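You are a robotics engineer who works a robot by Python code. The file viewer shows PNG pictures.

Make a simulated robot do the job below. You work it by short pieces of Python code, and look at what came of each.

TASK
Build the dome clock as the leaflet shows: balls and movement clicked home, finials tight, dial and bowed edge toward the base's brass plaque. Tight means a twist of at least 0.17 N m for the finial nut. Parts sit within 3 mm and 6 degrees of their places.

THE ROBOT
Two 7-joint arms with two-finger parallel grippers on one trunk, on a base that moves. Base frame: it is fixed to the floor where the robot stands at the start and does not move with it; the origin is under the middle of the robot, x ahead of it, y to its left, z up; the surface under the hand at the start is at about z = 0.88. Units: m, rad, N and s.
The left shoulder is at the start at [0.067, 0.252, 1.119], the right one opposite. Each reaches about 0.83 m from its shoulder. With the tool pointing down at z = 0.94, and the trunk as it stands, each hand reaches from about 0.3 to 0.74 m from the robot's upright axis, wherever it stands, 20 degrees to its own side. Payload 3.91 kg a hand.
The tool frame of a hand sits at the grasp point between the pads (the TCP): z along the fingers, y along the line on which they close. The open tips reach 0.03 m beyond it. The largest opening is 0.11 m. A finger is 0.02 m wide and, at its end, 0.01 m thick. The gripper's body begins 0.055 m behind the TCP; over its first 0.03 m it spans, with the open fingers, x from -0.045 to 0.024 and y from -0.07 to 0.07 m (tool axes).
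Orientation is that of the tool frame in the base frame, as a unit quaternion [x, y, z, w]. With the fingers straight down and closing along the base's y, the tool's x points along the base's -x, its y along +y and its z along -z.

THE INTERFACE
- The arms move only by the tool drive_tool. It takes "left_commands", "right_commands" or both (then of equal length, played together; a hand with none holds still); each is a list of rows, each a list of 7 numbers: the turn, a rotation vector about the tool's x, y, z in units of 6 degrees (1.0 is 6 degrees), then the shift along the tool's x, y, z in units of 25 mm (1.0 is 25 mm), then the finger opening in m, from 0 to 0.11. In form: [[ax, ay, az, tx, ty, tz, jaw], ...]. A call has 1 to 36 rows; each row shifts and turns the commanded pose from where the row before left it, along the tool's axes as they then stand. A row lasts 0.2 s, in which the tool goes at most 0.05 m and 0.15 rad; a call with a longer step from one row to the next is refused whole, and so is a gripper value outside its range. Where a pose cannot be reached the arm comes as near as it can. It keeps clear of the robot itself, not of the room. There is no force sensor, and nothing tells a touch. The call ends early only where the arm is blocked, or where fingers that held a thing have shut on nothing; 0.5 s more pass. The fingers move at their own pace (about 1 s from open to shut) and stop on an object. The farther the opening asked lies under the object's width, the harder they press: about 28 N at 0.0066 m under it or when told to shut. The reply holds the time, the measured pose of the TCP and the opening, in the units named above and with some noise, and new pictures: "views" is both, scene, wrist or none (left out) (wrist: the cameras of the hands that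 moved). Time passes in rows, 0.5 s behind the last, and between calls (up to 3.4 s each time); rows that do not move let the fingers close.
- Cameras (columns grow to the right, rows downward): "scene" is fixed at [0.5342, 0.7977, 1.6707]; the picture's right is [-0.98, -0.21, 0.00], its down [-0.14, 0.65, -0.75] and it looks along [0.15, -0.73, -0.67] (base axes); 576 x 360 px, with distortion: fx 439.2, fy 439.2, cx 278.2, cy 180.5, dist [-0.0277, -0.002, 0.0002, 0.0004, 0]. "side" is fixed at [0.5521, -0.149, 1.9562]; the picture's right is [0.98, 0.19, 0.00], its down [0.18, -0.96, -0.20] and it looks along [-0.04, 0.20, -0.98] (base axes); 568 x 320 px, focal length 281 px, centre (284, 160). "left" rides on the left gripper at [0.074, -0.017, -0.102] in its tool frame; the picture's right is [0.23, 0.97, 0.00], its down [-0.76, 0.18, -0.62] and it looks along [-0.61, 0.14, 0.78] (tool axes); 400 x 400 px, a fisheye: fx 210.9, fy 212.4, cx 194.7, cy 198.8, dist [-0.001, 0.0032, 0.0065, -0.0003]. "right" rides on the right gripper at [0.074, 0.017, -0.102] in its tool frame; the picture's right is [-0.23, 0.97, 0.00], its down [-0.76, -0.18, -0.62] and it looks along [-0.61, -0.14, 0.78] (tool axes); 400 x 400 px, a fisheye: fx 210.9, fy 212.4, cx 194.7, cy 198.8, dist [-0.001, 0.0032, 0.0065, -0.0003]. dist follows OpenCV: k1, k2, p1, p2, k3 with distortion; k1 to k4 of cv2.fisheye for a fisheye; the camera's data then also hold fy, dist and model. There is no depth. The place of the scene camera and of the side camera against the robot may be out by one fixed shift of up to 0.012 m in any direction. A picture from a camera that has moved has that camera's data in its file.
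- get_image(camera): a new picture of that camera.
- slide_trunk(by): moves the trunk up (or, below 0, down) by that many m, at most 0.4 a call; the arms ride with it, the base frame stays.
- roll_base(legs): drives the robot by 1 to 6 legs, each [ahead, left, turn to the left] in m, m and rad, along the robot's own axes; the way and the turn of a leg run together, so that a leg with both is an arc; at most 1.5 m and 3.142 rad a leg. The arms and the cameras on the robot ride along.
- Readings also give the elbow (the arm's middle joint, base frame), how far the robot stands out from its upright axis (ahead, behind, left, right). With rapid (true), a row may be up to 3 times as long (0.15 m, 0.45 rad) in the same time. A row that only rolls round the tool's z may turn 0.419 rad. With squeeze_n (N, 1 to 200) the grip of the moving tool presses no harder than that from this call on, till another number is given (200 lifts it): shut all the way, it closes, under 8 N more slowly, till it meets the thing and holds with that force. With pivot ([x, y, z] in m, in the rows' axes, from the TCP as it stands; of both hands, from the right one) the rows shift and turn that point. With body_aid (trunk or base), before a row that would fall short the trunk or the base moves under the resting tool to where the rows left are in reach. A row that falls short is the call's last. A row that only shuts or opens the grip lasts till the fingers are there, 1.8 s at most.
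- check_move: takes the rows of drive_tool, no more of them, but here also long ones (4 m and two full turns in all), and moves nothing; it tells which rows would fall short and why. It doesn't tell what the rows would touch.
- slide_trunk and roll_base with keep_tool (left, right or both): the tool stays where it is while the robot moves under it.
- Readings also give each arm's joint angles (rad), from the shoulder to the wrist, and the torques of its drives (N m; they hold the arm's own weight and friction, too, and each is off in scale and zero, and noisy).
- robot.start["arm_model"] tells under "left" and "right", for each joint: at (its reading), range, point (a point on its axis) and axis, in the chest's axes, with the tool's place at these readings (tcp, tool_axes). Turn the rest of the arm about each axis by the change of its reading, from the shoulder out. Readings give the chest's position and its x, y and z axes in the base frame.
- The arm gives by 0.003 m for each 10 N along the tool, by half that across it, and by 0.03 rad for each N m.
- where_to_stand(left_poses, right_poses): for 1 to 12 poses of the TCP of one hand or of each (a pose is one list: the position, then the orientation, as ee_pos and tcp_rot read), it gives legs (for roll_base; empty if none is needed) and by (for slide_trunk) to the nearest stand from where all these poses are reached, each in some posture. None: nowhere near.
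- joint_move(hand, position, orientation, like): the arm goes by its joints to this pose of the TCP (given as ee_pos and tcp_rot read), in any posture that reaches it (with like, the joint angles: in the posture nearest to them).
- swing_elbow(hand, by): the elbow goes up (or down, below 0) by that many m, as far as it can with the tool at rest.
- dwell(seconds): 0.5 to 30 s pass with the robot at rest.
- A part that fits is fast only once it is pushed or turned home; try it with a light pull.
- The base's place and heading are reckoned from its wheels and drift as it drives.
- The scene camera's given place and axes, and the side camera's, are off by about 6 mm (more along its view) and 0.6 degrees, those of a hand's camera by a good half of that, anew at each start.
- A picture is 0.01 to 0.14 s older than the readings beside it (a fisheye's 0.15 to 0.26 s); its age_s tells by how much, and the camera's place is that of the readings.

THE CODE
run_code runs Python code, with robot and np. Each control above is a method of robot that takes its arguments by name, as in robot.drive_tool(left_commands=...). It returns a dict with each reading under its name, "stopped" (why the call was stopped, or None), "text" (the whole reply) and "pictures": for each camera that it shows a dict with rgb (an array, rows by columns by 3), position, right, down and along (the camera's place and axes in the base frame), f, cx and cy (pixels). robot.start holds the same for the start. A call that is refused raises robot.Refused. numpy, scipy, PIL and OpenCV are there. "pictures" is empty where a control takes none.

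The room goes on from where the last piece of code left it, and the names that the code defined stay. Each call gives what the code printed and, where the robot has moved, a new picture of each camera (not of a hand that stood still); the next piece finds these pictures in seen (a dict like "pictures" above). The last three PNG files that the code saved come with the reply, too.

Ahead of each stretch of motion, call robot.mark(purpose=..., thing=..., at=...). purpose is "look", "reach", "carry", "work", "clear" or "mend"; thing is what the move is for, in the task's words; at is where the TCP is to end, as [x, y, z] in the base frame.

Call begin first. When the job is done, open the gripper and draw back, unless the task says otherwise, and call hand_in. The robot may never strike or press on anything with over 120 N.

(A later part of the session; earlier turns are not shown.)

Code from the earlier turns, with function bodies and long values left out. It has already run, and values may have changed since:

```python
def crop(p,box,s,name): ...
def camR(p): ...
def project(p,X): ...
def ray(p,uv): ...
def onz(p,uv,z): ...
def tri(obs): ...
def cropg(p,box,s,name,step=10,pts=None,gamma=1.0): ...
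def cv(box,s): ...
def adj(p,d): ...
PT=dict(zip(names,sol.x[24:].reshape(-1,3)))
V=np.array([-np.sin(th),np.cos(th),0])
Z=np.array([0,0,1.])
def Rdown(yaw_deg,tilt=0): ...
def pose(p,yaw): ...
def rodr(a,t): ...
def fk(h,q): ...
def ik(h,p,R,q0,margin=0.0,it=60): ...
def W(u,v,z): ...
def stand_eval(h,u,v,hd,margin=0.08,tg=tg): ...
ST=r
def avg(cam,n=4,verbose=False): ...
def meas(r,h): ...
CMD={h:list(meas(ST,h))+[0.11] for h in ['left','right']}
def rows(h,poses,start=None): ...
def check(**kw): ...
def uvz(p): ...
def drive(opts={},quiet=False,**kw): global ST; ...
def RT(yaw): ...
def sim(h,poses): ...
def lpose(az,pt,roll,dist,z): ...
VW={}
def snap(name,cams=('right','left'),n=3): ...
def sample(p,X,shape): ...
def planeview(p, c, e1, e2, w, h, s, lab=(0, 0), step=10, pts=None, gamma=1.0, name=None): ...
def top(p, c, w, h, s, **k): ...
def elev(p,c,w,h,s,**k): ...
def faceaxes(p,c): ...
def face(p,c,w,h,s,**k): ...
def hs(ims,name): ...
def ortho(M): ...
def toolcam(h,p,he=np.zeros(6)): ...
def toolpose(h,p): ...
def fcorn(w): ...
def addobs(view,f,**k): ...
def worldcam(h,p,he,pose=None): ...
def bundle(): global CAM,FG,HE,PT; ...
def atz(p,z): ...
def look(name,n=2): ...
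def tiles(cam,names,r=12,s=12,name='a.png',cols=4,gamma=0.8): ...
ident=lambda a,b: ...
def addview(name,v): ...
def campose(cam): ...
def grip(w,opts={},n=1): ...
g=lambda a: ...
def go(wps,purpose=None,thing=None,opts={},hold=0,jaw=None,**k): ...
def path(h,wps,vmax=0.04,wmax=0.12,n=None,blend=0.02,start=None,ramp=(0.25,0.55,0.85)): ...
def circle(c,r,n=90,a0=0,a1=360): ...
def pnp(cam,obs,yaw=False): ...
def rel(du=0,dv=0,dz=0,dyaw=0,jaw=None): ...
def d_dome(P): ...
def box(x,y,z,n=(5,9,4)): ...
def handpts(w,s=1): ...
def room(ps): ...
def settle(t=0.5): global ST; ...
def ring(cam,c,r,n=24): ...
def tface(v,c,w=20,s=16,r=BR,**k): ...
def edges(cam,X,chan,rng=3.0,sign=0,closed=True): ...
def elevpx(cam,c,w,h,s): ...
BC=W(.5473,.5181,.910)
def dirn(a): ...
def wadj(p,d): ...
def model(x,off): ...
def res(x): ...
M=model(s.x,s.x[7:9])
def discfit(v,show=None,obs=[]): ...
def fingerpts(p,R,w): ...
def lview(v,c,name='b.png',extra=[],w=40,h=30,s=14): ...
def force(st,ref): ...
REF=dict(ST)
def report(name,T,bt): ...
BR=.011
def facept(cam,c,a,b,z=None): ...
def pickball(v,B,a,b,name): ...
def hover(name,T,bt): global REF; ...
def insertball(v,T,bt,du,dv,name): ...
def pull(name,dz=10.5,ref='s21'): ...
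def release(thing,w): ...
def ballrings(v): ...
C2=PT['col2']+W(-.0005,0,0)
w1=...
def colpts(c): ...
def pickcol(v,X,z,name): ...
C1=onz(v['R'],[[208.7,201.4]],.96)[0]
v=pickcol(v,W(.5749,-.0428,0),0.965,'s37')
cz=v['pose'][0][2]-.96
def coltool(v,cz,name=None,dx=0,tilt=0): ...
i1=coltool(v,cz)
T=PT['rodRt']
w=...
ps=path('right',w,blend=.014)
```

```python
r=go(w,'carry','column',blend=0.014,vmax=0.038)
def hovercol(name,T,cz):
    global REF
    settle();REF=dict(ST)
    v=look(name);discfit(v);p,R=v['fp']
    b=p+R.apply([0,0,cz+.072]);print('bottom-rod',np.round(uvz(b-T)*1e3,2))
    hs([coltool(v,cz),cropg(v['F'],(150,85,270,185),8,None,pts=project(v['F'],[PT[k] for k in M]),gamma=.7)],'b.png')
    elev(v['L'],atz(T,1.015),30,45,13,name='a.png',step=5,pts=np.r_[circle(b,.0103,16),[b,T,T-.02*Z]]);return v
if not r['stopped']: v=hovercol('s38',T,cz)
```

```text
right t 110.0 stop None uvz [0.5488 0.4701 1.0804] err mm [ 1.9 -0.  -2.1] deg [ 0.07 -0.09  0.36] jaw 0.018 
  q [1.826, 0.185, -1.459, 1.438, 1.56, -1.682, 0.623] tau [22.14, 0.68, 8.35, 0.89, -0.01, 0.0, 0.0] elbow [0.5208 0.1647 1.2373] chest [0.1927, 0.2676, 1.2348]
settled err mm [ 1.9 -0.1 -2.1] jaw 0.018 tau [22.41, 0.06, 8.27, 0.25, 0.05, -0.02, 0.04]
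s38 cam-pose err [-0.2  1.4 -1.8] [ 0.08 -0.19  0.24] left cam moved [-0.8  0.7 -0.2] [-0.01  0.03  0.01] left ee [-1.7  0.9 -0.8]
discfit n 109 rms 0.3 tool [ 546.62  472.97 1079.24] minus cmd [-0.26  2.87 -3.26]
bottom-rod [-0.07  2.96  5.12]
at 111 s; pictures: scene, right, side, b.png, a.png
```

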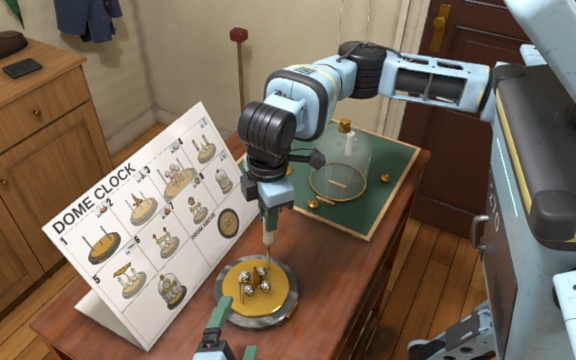

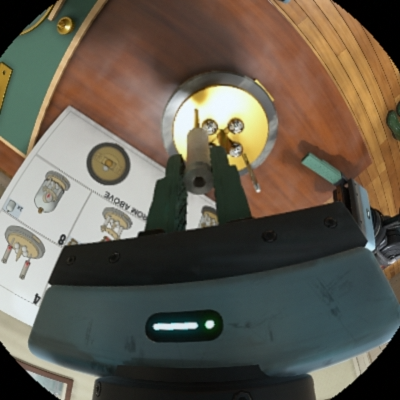

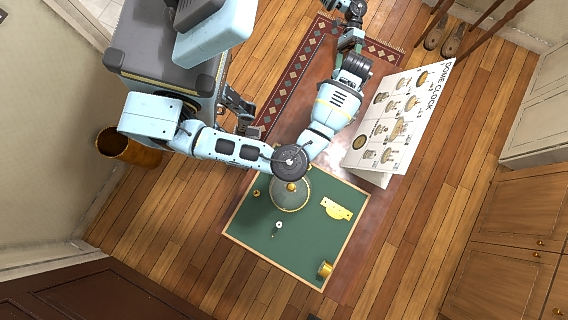

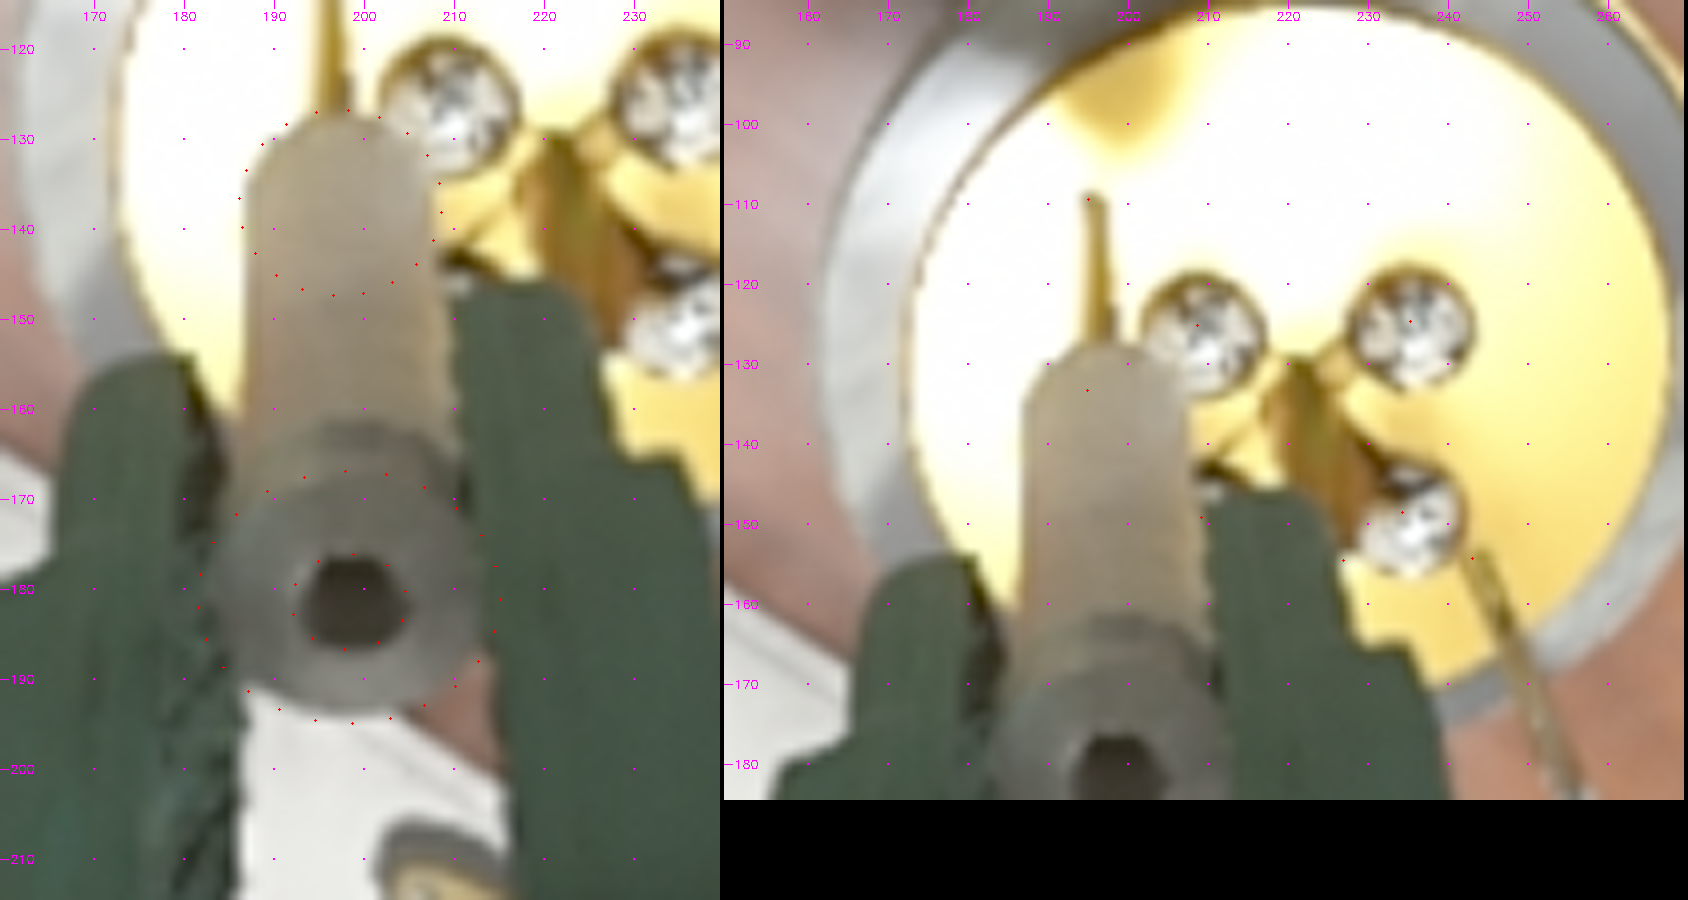

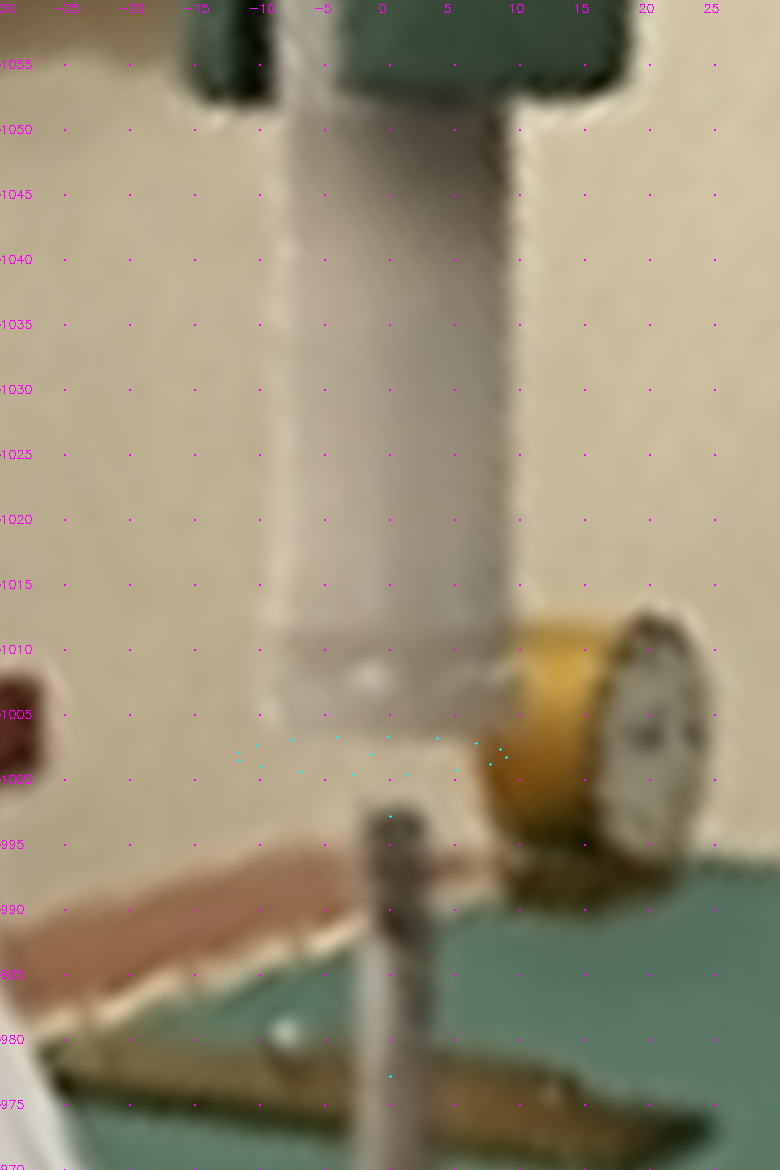

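```python
def insertcol(du,dv,tot,name,T):
    go([rel(du,dv,-3),rel(du,dv,-18)],'carry','column',n=4,blend=0)
    F=force(ST,REF);print(F)
    if F[2]<4:
        go([rel(0,0,-(tot-18))],'carry','column',vmax=0.018);print(force(ST,REF))
    settle();v=look(name);print(force(ST,REF))
    hs([coltool(v,cz),elev(v['L'],atz(T,.96),40,60,8)],'a.png');return v
v=insertcol(0.2,-0.2,94.5,'s39',T)
```

```text
right t 111.8 stop None uvz [0.5465 0.468  1.0629] err mm [-0.6 -1.9 -1.6] deg [ 0.07 -0.09  0.36] jaw 0.018 
  q [1.796, 0.188, -1.473, 1.447, 1.534, -1.66, 0.623] tau [22.84, -0.71, 8.93, 0.45, 0.13, -0.07, -0.05] elbow [0.5206 0.1599 1.2254] chest [0.1927, 0.2675, 1.2349]
[ 0.5  0.2 -1.7]
right t 113.4 stop None uvz [0.5476 0.47   0.9869] err mm [ 0.5  0.1 -1.1] deg [ 0.07 -0.09  0.36] jaw 0.018 
  q [1.691, 0.187, -1.553, 1.431, 1.445, -1.545, 0.613] tau [20.88, -0.64, 8.0, 1.09, -0.14, 0.22, 0.05] elbow [0.5213 0.1631 1.1887] chest [0.1927, 0.2675, 1.2347]
[-0.3 -1.4  2.1]
settled err mm [ 0.5  0.1 -1.1] jaw 0.018 tau [21.84, -0.4, 7.97, 1.43, 0.11, 0.17, 0.0]
s39 cam-pose err [-0.5  0.8 -1. ] [-0.01 -0.01  0.29] left cam moved [-1.1  0.3 -0.7] [ 0.01  0.01 -0.05] left ee [-1.7  0.7 -0.9]
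[ 0.8 -1.   1. ]
at 114 s; pictures: scene, right, side, a.png
```

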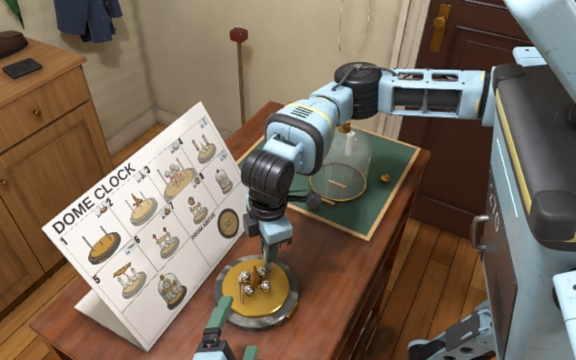

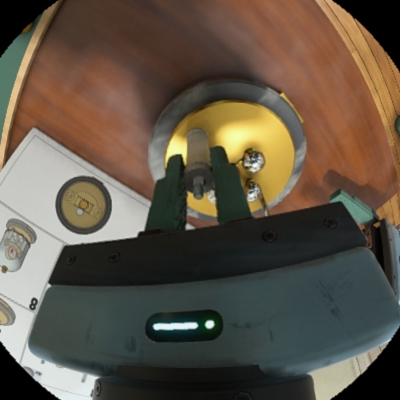

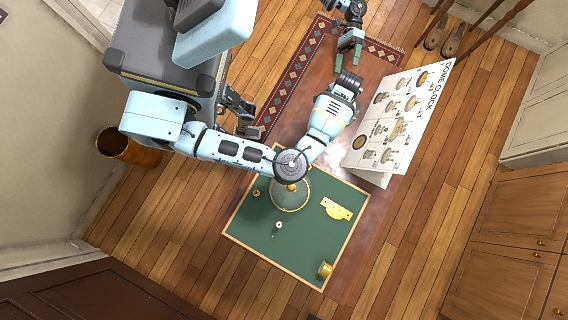

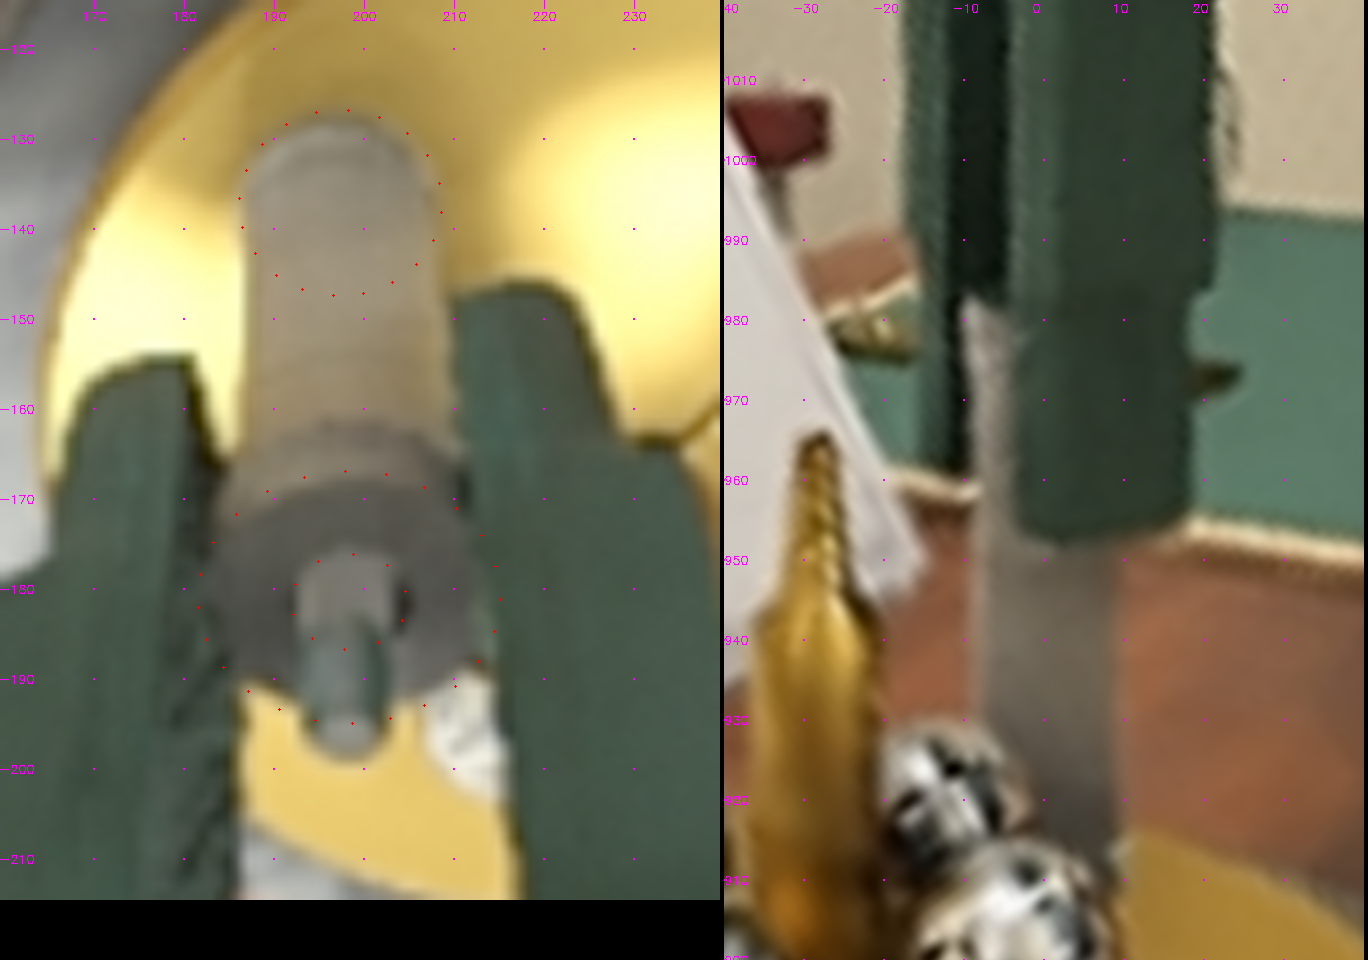

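```python
release('column',0.032)
w1=[(atz(CMD['right'][0],1.075),RT(55),0.032),(W(.565,.22,1.15),RT(85),0.036),(atz(C1,1.148),RT(100),0.036),(atz(C1,1.005),RT(100),0.036)]
room(path('right',w1,blend=.008));room(path('right',w1+[(atz(C1,0.970),RT(100),0.036)],blend=.008))
go(w1,'reach','column',blend=0.008,vmax=0.04);settle()
v=look('s40')
top(v['R'],atz(C1,.96),20,20,20,name='b.png',step=5)
print(uvz(v['pose'][0])*1e3)
sc_=dict(CAM['scene']);sc_['rgb']=avg('scene',2)['rgb'];cropg(sc_,(290,60,400,210),7,'a.png',step=0);
```

```text
right t 114.5 stop None uvz [0.5475 0.4701 0.9866] err mm [ 0.4  0.2 -1.4] deg [-0.02 -0.16  0.  ] jaw 0.0323 
  q [1.689, 0.187, -1.553, 1.433, 1.443, -1.545, 0.62] tau [22.49, -0.2, 8.31, 1.72, 0.08, 0.04, -0.01] elbow [0.5204 0.1614 1.1896] chest [0.1929, 0.2676, 1.2347]
room: hand-dome, arm-dome, hand-leaflet, arm-leaflet, lefthand, -ik, q7 margin [ 0.0331  0.0492  0.1089  0.1826  0.0771 -0.0002  2.1307]
every row is in reach
room: hand-dome, arm-dome, hand-leaflet, arm-leaflet, lefthand, -ik, q7 margin [ 0.0131  0.0492  0.1088  0.1826  0.0771 -0.0002  2.1307]
every row is in reach
right t 119.1 stop None uvz [0.5745 0.0086 1.0019] err mm [-0.2  1.8 -3.1] deg [ 0.06  0.1  -0.24] jaw 0.0353 
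  q [1.524, 1.496, -1.379, 2.039, 1.504, -1.487, -0.866] tau [10.42, 4.94, 8.18, 0.92, -0.16, 0.12, 0.03] elbow [ 0.3563 -0.2086  1.2231] chest [0.1946, 0.268, 1.2349]
settled err mm [-0.4  1.7 -2.7] jaw 0.0353 tau [11.32, 5.26, 8.4, 0.87, -0.01, 0.0, 0.02]
s40 cam-pose err [-1.   1.4 -2.3] [-0.16  0.05 -0.22] left cam moved [-1.1  0.4 -0.5] [ 0.01 -0.   -0.04] left ee [-1.7  0.9 -0.8]
[ 573.983     8.3934 1002.4933]
at 120 s; pictures: scene, right, side, b.png, a.png
```

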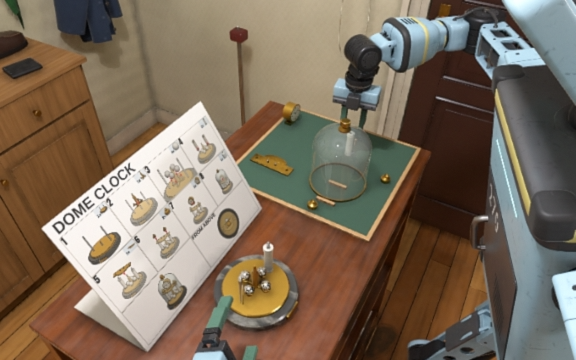

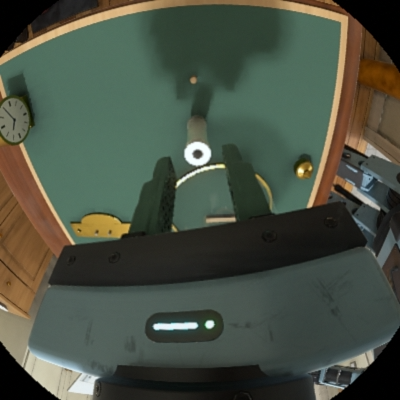

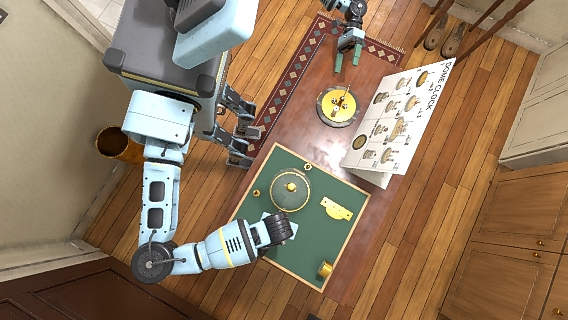

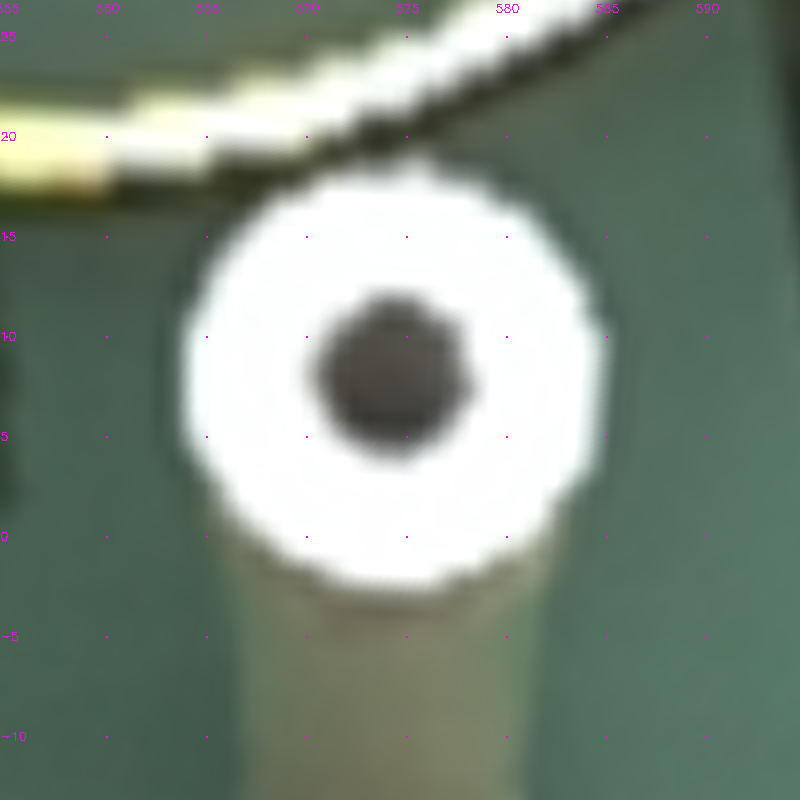

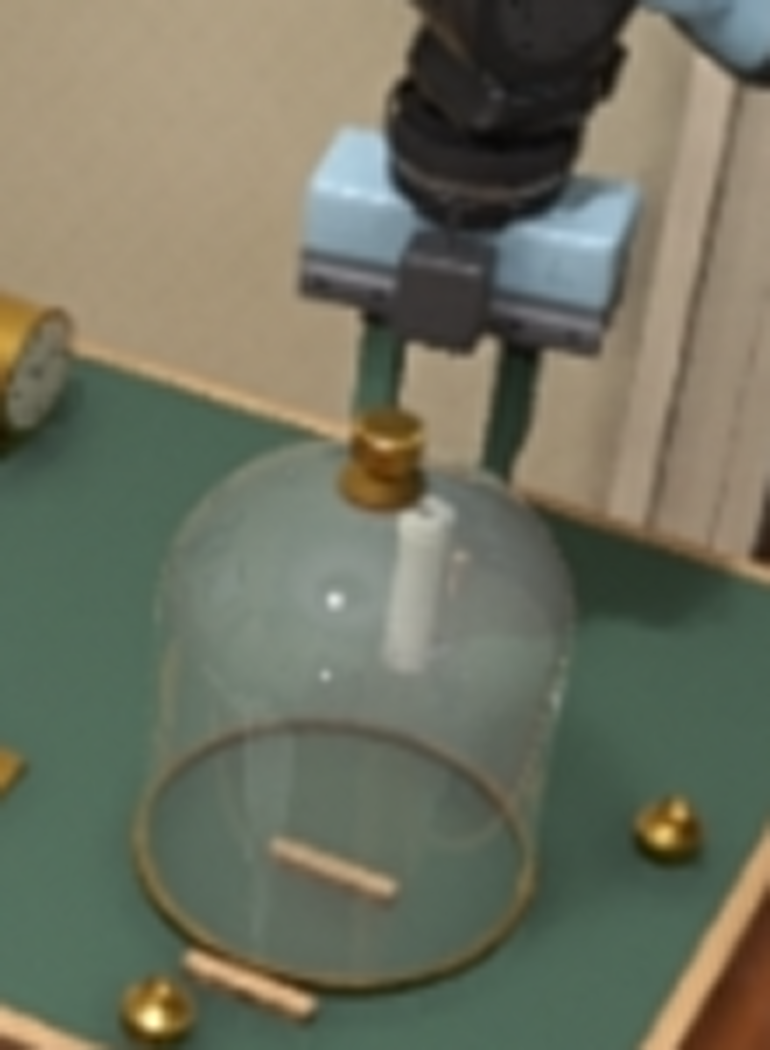

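```python
v=pickcol(v,W(.5743,.008,0),0.970,'s41')
cz=v['pose'][0][2]-.96;print(cz)
coltool(v,cz,'c.png')
T=PT['rodLt']
w=[(atz(CMD['right'][0],1.06),RT(100),0),(W(.675,.04,1.11),RT(92),0),(W(.68,.2,1.135),RT(78),0),(atz(T,1.135),RT(55),0),(atz(T,1.0875),RT(55),0)]
ps=path('right',w,blend=.012);room(ps);cd=min(d_dome(np.linspace(p,p-.083*Z,5)).min() for p,R,j in ps)-.0105;print('col-dome',cd)
if 0.016<ST['right_gripper_width']<0.022 and cd>0.025:
    r=go(w,'carry','column',blend=0.012,vmax=0.038)
    if not r['stopped']: v=hovercol('s42',T,cz)
```

```text
corr [  0.317   -0.3934 -32.4933]
right t 120.7 stop None uvz [0.5761 0.0067 0.9695] err mm [ 1.1  0.3 -3. ] deg [ 0.06  0.1  -0.24] jaw 0.0353 
  q [1.463, 1.48, -1.412, 2.018, 1.456, -1.405, -0.866] tau [10.69, 5.84, 8.13, 0.84, -0.09, 0.06, -0.01] elbow [ 0.3609 -0.2039  1.2166] chest [0.1945, 0.268, 1.2349]
right t 121.2 stop None uvz [0.576  0.0066 0.9694] err mm [ 1.   0.1 -3.1] deg [ 0.06  0.1  -0.24] jaw 0.0181 
  q [1.463, 1.48, -1.412, 2.016, 1.456, -1.405, -0.866] tau [11.5, 4.6, 7.93, 0.81, -0.08, 0.05, -0.01] elbow [ 0.3609 -0.2039  1.2166] chest [0.1945, 0.2681, 1.2349]
s41 cam-pose err [ 0.   1.7 -3.6] [ 0.06  0.12 -0.25] left cam moved [-1.   0.3 -0.5] [ 0.   -0.   -0.05] left ee [-1.7  0.7 -0.7]
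0.00913721188004435
room: hand-dome, arm-dome, hand-leaflet, arm-leaflet, lefthand, -ik, q7 margin [ 0.0196  0.0799  0.0966  0.1806  0.0423 -0.0001  2.128 ]
every row is in reach
col-dome 0.04380320742480967
right t 126.4 stop None uvz [0.5472 0.5652 1.085 ] err mm [-0.5 -0.9 -2.5] deg [ 0.25  0.05 -0.11] jaw 0.0181 
  q [1.836, -0.154, -1.44, 0.951, 1.511, -1.682, 0.478] tau [23.63, 0.06, 7.08, 0.49, -0.02, 0.02, -0.04] elbow [0.479  0.2673 1.2418] chest [0.1932, 0.2672, 1.2368]
settled err mm [-0.6 -1.  -2.3] jaw 0.0181 tau [23.35, 0.62, 6.62, 0.63, 0.03, 0.03, 0.03]
s42 cam-pose err [-0.6  0.8 -1.9] [ 0.14 -0.05 -0.07] left cam moved [-1.1  0.4 -0.5] [ 0.01 -0.   -0.04] left ee [-1.7  1.  -0.8]
discfit n 132 rms 0.4 tool [ 546.13  566.71 1084.44] minus cmd [-1.59  0.61 -3.06]
bottom-rod [-1.59  0.88  6.13]
at 127 s; pictures: scene, right, side, c.png, b.png, a.png
```

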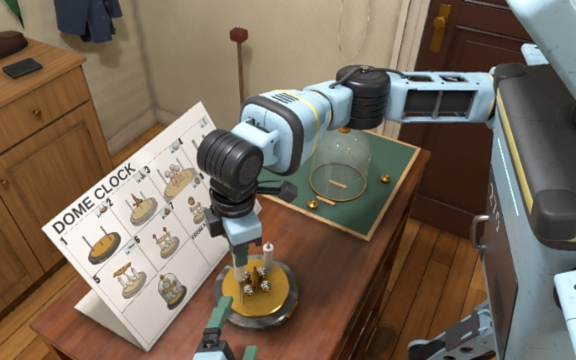

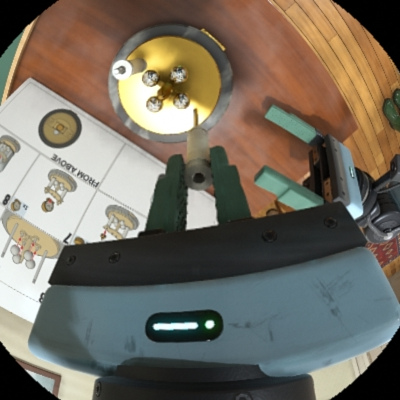

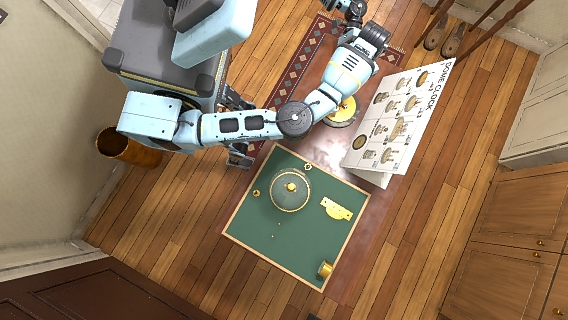

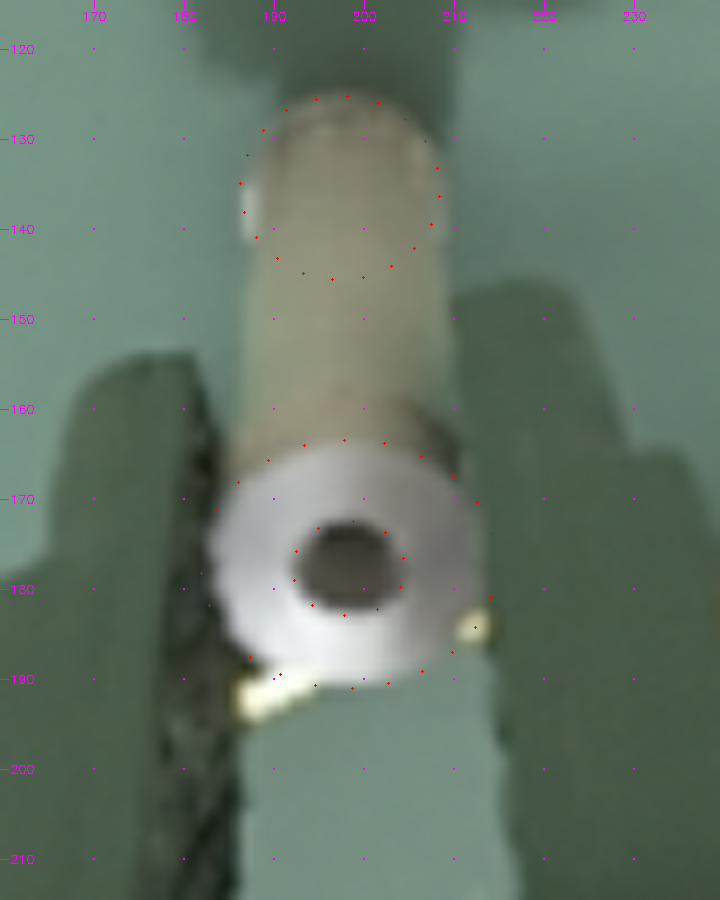

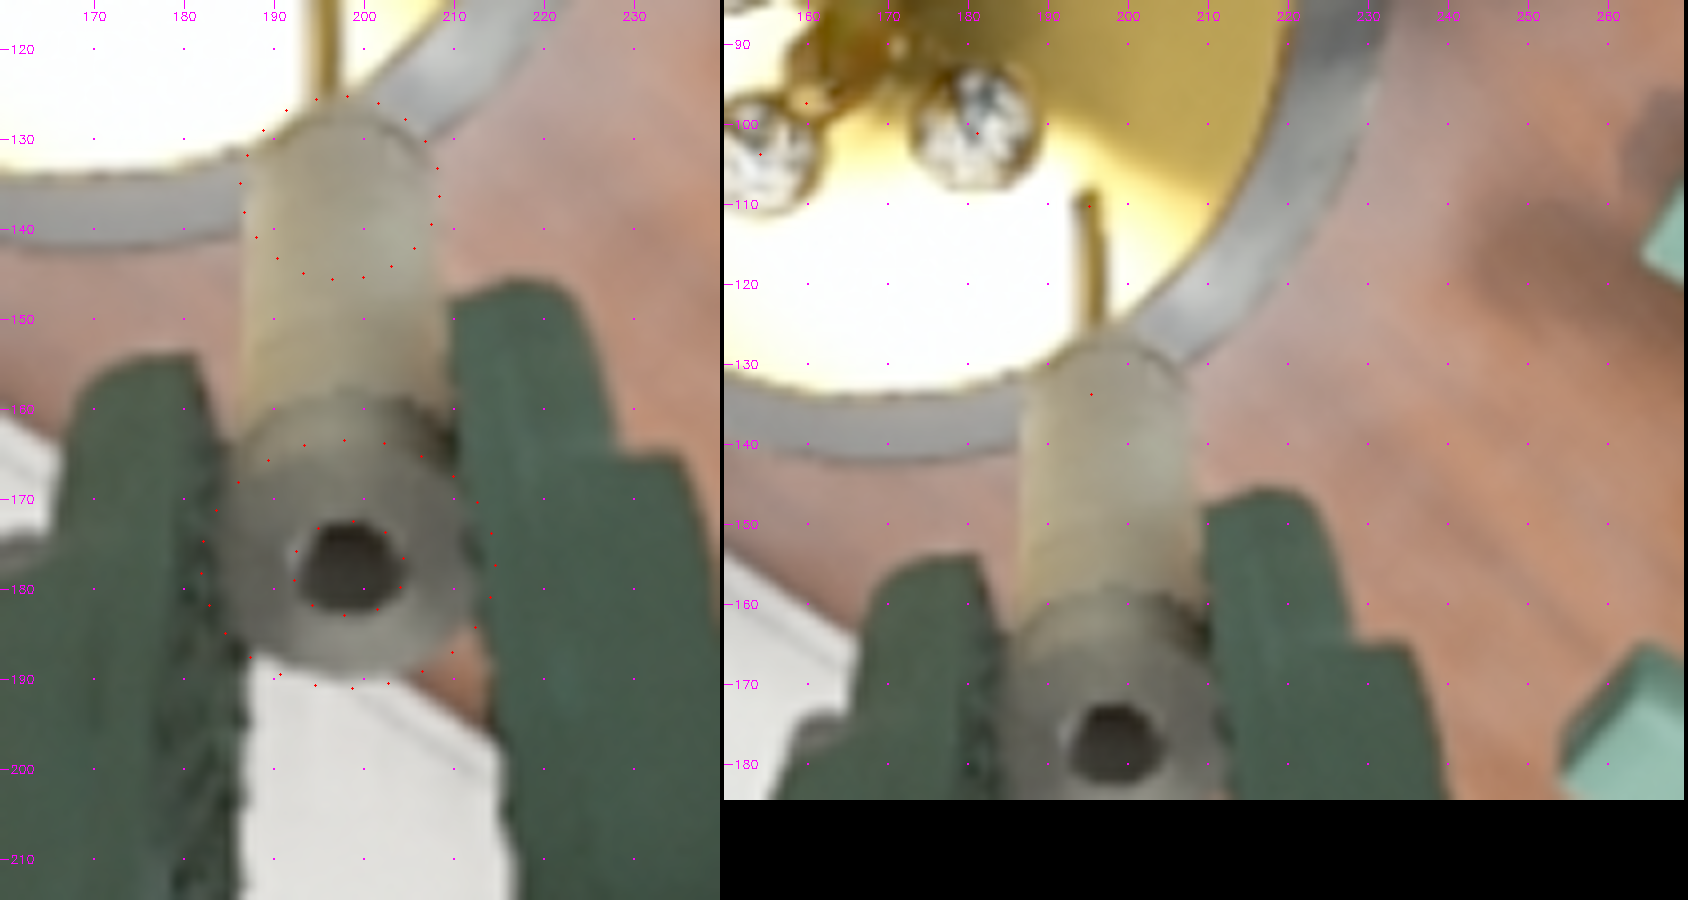

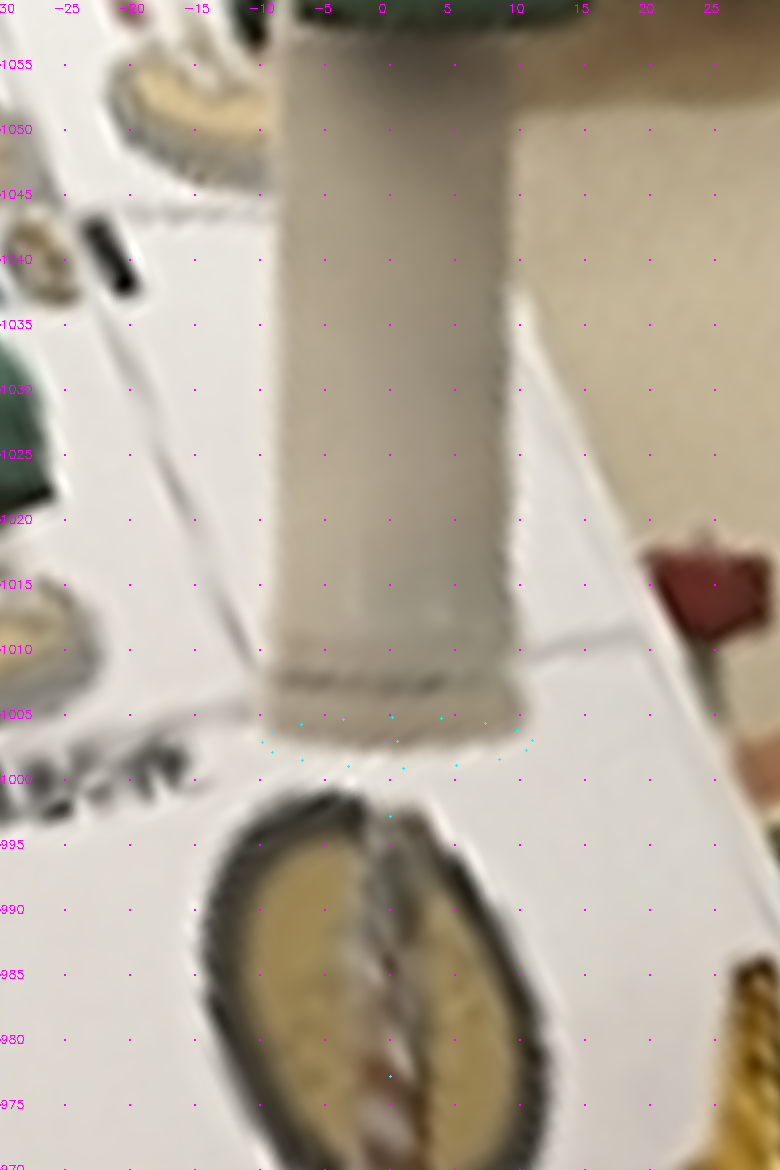

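```python
v=insertcol(1.1,-0.9,94.8,'s43',T)
discfit(v)
r3=VW['s6']['R']
PC=(PT['plateh1']+PT['plateh2'])/2
hs([top(pnp(VW['s6']['R'],[(n,cv((90,50),6)(*xy)) for n,xy in dict(plateh1=(1162,226),plateh2=(1123,605)).items()]),PC-.008*V,70,35,10)],'b.png')
top(VW['s5']['R'],PC-.008*V,70,35,10,name='c.png');
```

```text
right t 128.0 stop None uvz [0.5479 0.565  1.0675] err mm [-0.9 -0.2 -2. ] deg [ 0.25  0.05 -0.11] jaw 0.0181 
  q [1.805, -0.148, -1.452, 0.96, 1.492, -1.66, 0.478] tau [22.79, 0.78, 7.48, 1.36, -0.07, 0.14, -0.01] elbow [0.4778 0.265  1.2326] chest [0.1932, 0.2669, 1.2368]
[-0.2 -0.6 -0.9]
right t 129.7 stop None uvz [0.5483 0.5639 0.9912] err mm [-0.5 -1.3 -1.5] deg [ 0.25  0.05 -0.11] jaw 0.0181 
  q [1.696, -0.148, -1.534, 0.944, 1.442, -1.541, 0.468] tau [20.65, -0.17, 5.89, 0.9, -0.19, 0.14, 0.06] elbow [0.4765 0.2688 1.1934] chest [0.193, 0.2669, 1.2366]
[-0.6 -0.7  4.3]
settled err mm [-0.5 -1.3 -1.5] jaw 0.018 tau [21.28, -0.37, 5.84, 0.73, -0.06, 0.1, 0.01]
s43 cam-pose err [ 1.   2.1 -2. ] [ 0.18 -0.03 -0.08] left cam moved [-1.3  0.2 -0.7] [ 0.01  0.01 -0.05] left ee [-2.   0.7 -1. ]
[-0.2 -0.5  3.7]
discfit n 126 rms 0.29 tool [548.45 565.94 992.26] minus cmd [-0.36  0.74 -0.44]
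pnp shift mm [0.34 0.76 0.96] yaw [] res [-0. -0.  0.  0.]
at 130 s; pictures: scene, right, side, a.png, b.png, c.png
```

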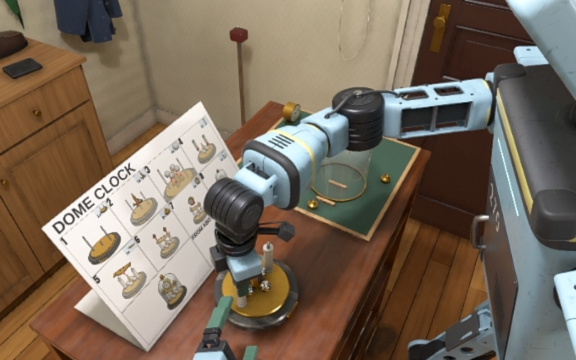

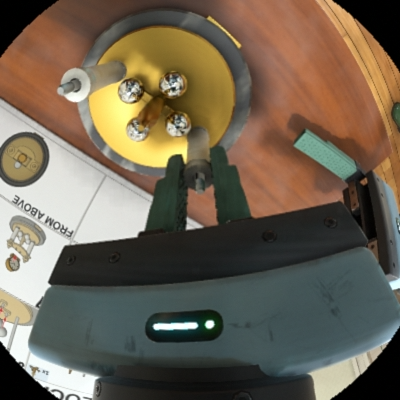

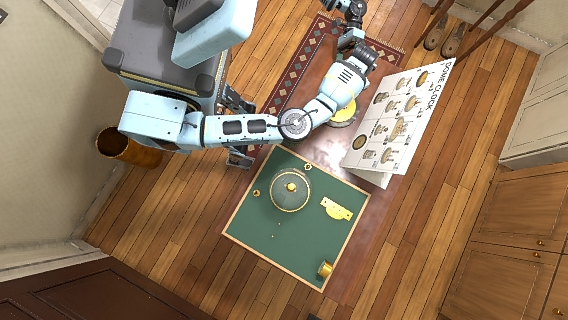

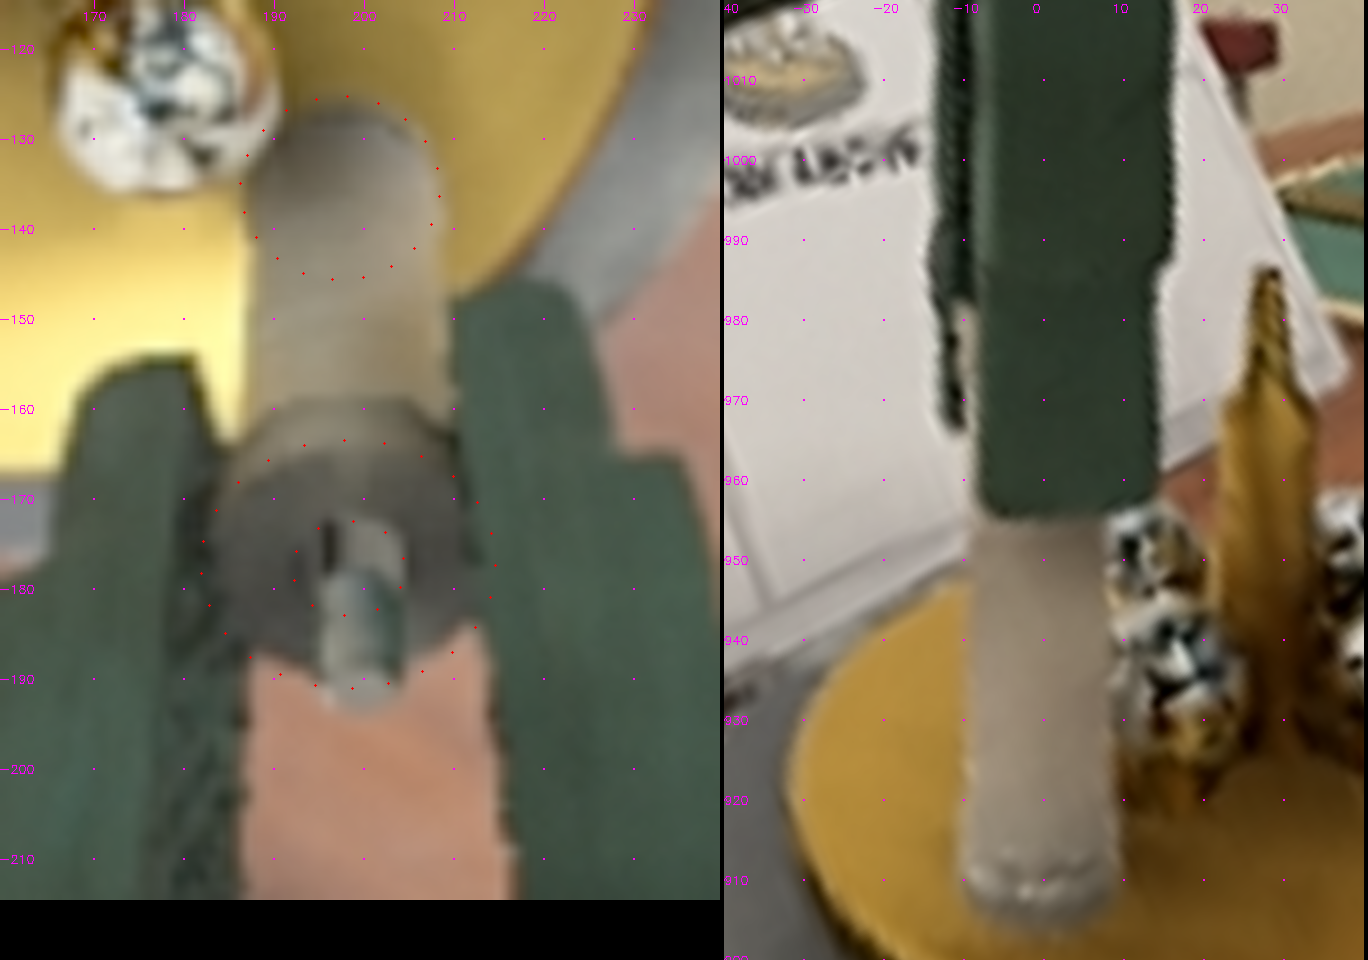

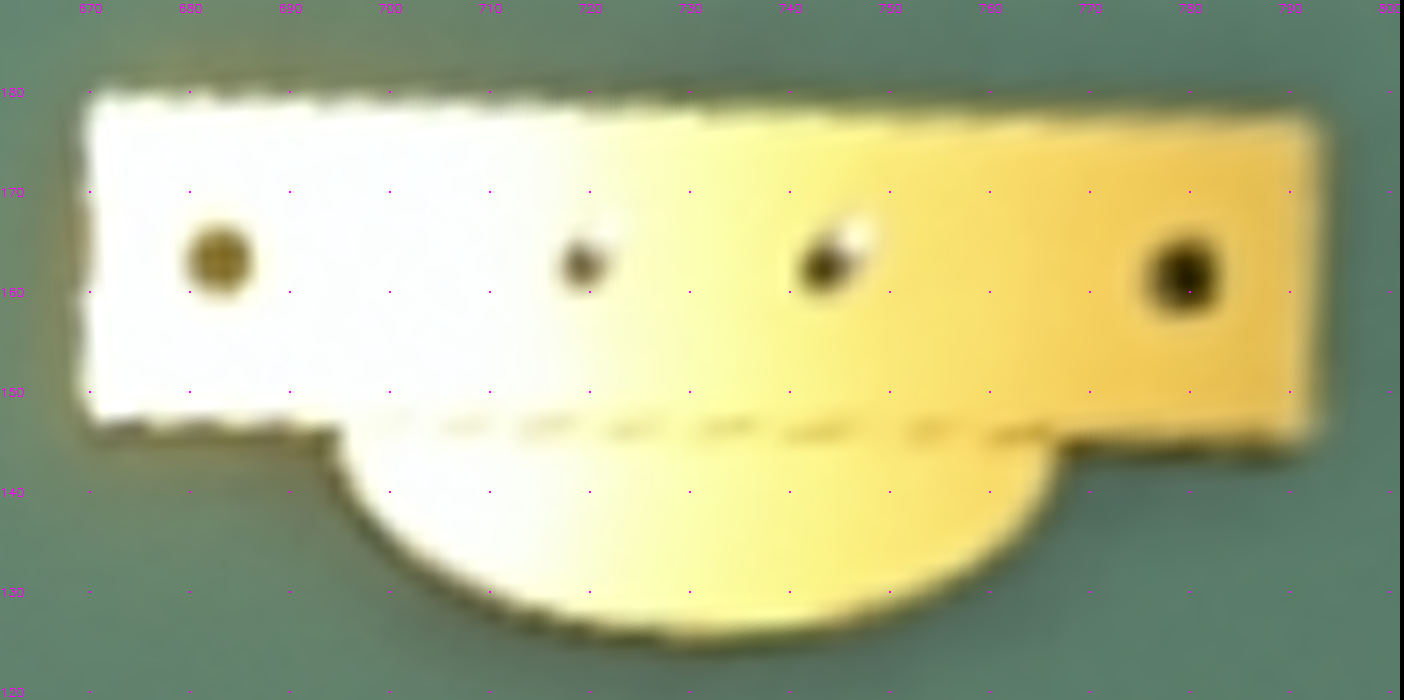

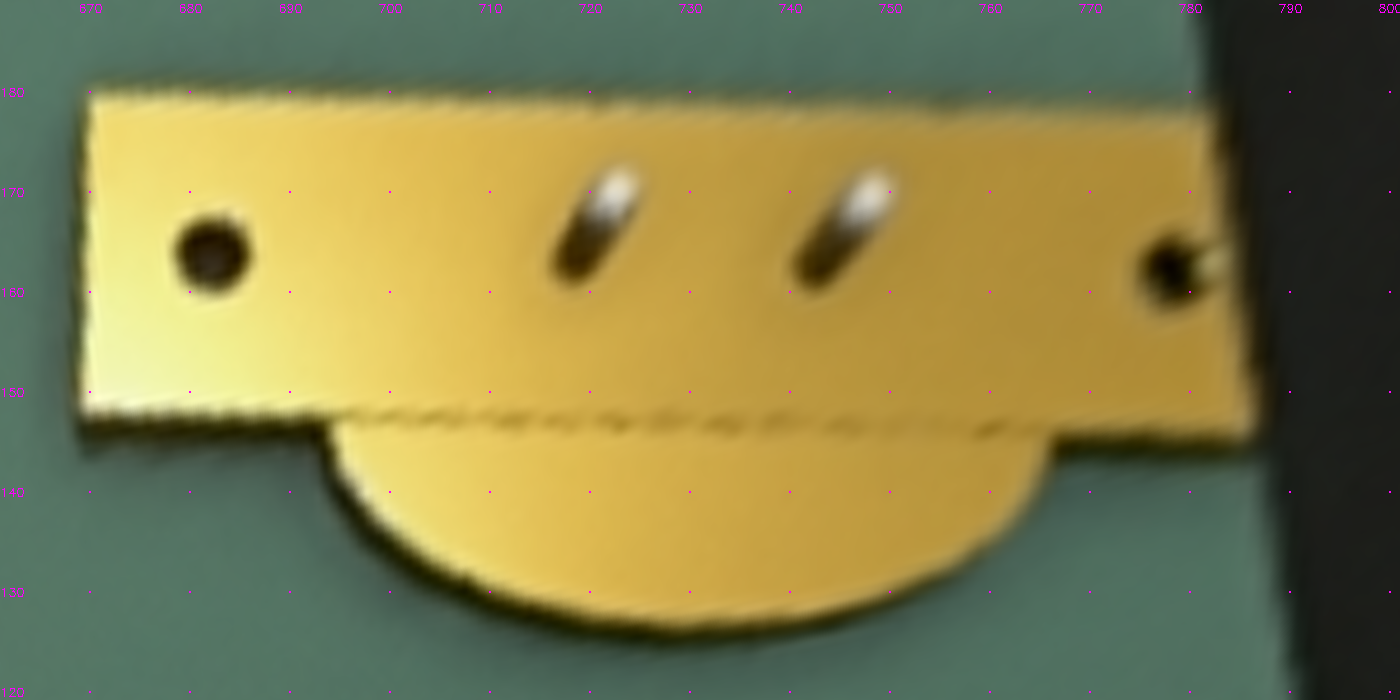

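```python
release('column',0.032)
PG=W(.7306,.1526,0);PY=178.9
w1=[(atz(CMD['right'][0],1.075),RT(57),0.032),(atz(PG,1.07),RT(PY-12),0.068),(atz(PG,0.945),RT(PY),0.068)]
ps=path('right',w1,blend=.012,wmax=.14);room(ps);print(len(ps))
ps=path('right',w1+[(atz(PG,0.918),RT(PY),0.068)],blend=.012,wmax=.14);room(ps)
q,e,pts=sim('right',ps)[-1];print(q,uvz(pts))
```

```text
right t 130.8 stop None uvz [0.5485 0.5651 0.9903] err mm [-0.3 -0.1 -2.4] deg [ 0.25  0.05 -0.11] jaw 0.0319 
  q [1.693, -0.148, -1.536, 0.946, 1.44, -1.538, 0.469] tau [23.05, -0.56, 6.89, 1.5, 0.04, 0.02, 0.01] elbow [0.4758 0.2633 1.1909] chest [0.1935, 0.2669, 1.2364]
room: hand-dome, arm-dome, hand-leaflet, arm-leaflet, lefthand, -ik, q7 margin [ 0.0644  0.0511  0.0426  0.1131  0.0117 -0.0001  0.6903]
every row is in reach
22
room: hand-dome, arm-dome, hand-leaflet, arm-leaflet, lefthand, -ik, q7 margin [ 0.0647  0.0387  0.0434  0.1078  0.0116 -0.0001  0.6792]
every row is in reach
[ 1.561   0.8037 -1.5249  1.2639  1.4417 -1.3845 -2.3208] [[ 0.174   0.1497  1.2315]
 [ 0.1969  0.0836  1.2315]
 [ 0.2838  0.0377  1.2139]
 [ 0.4996 -0.043   1.1686]
 [ 0.5877  0.0051  1.1466]
 [ 0.7305  0.1527  1.108 ]
 [ 0.7305  0.1526  1.053 ]]
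at 131 s; pictures: scene, right, side
```

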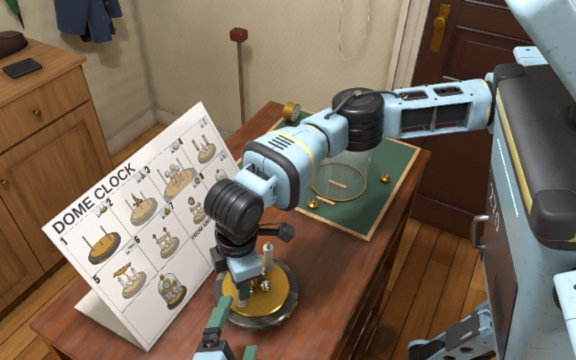

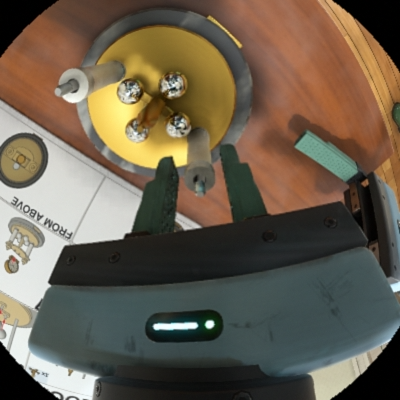

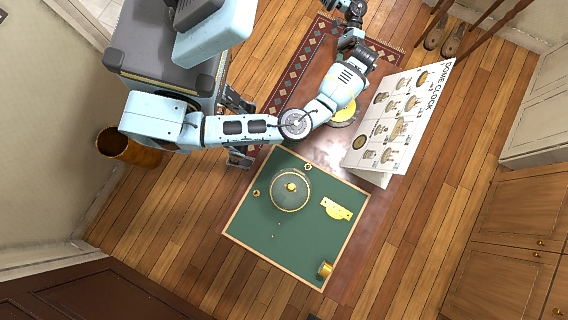

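```python
w1=[(atz(CMD['right'][0],1.08),RT(55),0.032),(W(.655,.28,1.085),RT(128),0.058),(atz(PG,1.06),RT(PY-10),0.068),(atz(PG,0.945),RT(PY),0.068)]
room(path('right',w1,blend=.012,wmax=.14))
go(w1,'reach','plate with the bowed edge',blend=.012,wmax=.14);settle();REF=dict(ST)
v=look('s44');print(uvz(v['pose'][0])*1e3)
top(v['R'],atz(PG,.8923),70,45,10,name='b.png')
sc_['rgb']=avg('scene',2)['rgb'];cropg(sc_,(230,40,420,210),6,'a.png',step=0);
```

```text
room: hand-dome, arm-dome, hand-leaflet, arm-leaflet, lefthand, -ik, q7 margin [ 0.0597  0.0507  0.0613  0.1131  0.0119 -0.0001  0.6897]
every row is in reach
right t 135.6 stop None uvz [0.729  0.1521 0.9411] err mm [-1.6 -0.5 -3.9] deg [-0.17 -0.38 -0.29] jaw 0.0667 
  q [1.592, 0.826, -1.506, 1.306, 1.443, -1.429, -2.302] tau [20.7, 2.83, 8.41, 1.4, -0.02, 0.07, 0.1] elbow [ 0.4995 -0.0455  1.1762] chest [0.1935, 0.2669, 1.2363]
settled err mm [-1.6 -0.5 -3.8] jaw 0.0667 tau [21.71, 2.74, 8.12, 1.1, -0.04, 0.09, 0.01]
s44 cam-pose err [-2.4  0.9 -3.5] [-0.07 -0.4  -0.24] left cam moved [-1.1  0.3 -0.5] [ 0.01 -0.   -0.05] left ee [-1.7  0.7 -0.8]
[728.5792 152.8084 941.3347]
at 136 s; pictures: scene, right, side, b.png, a.png
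```

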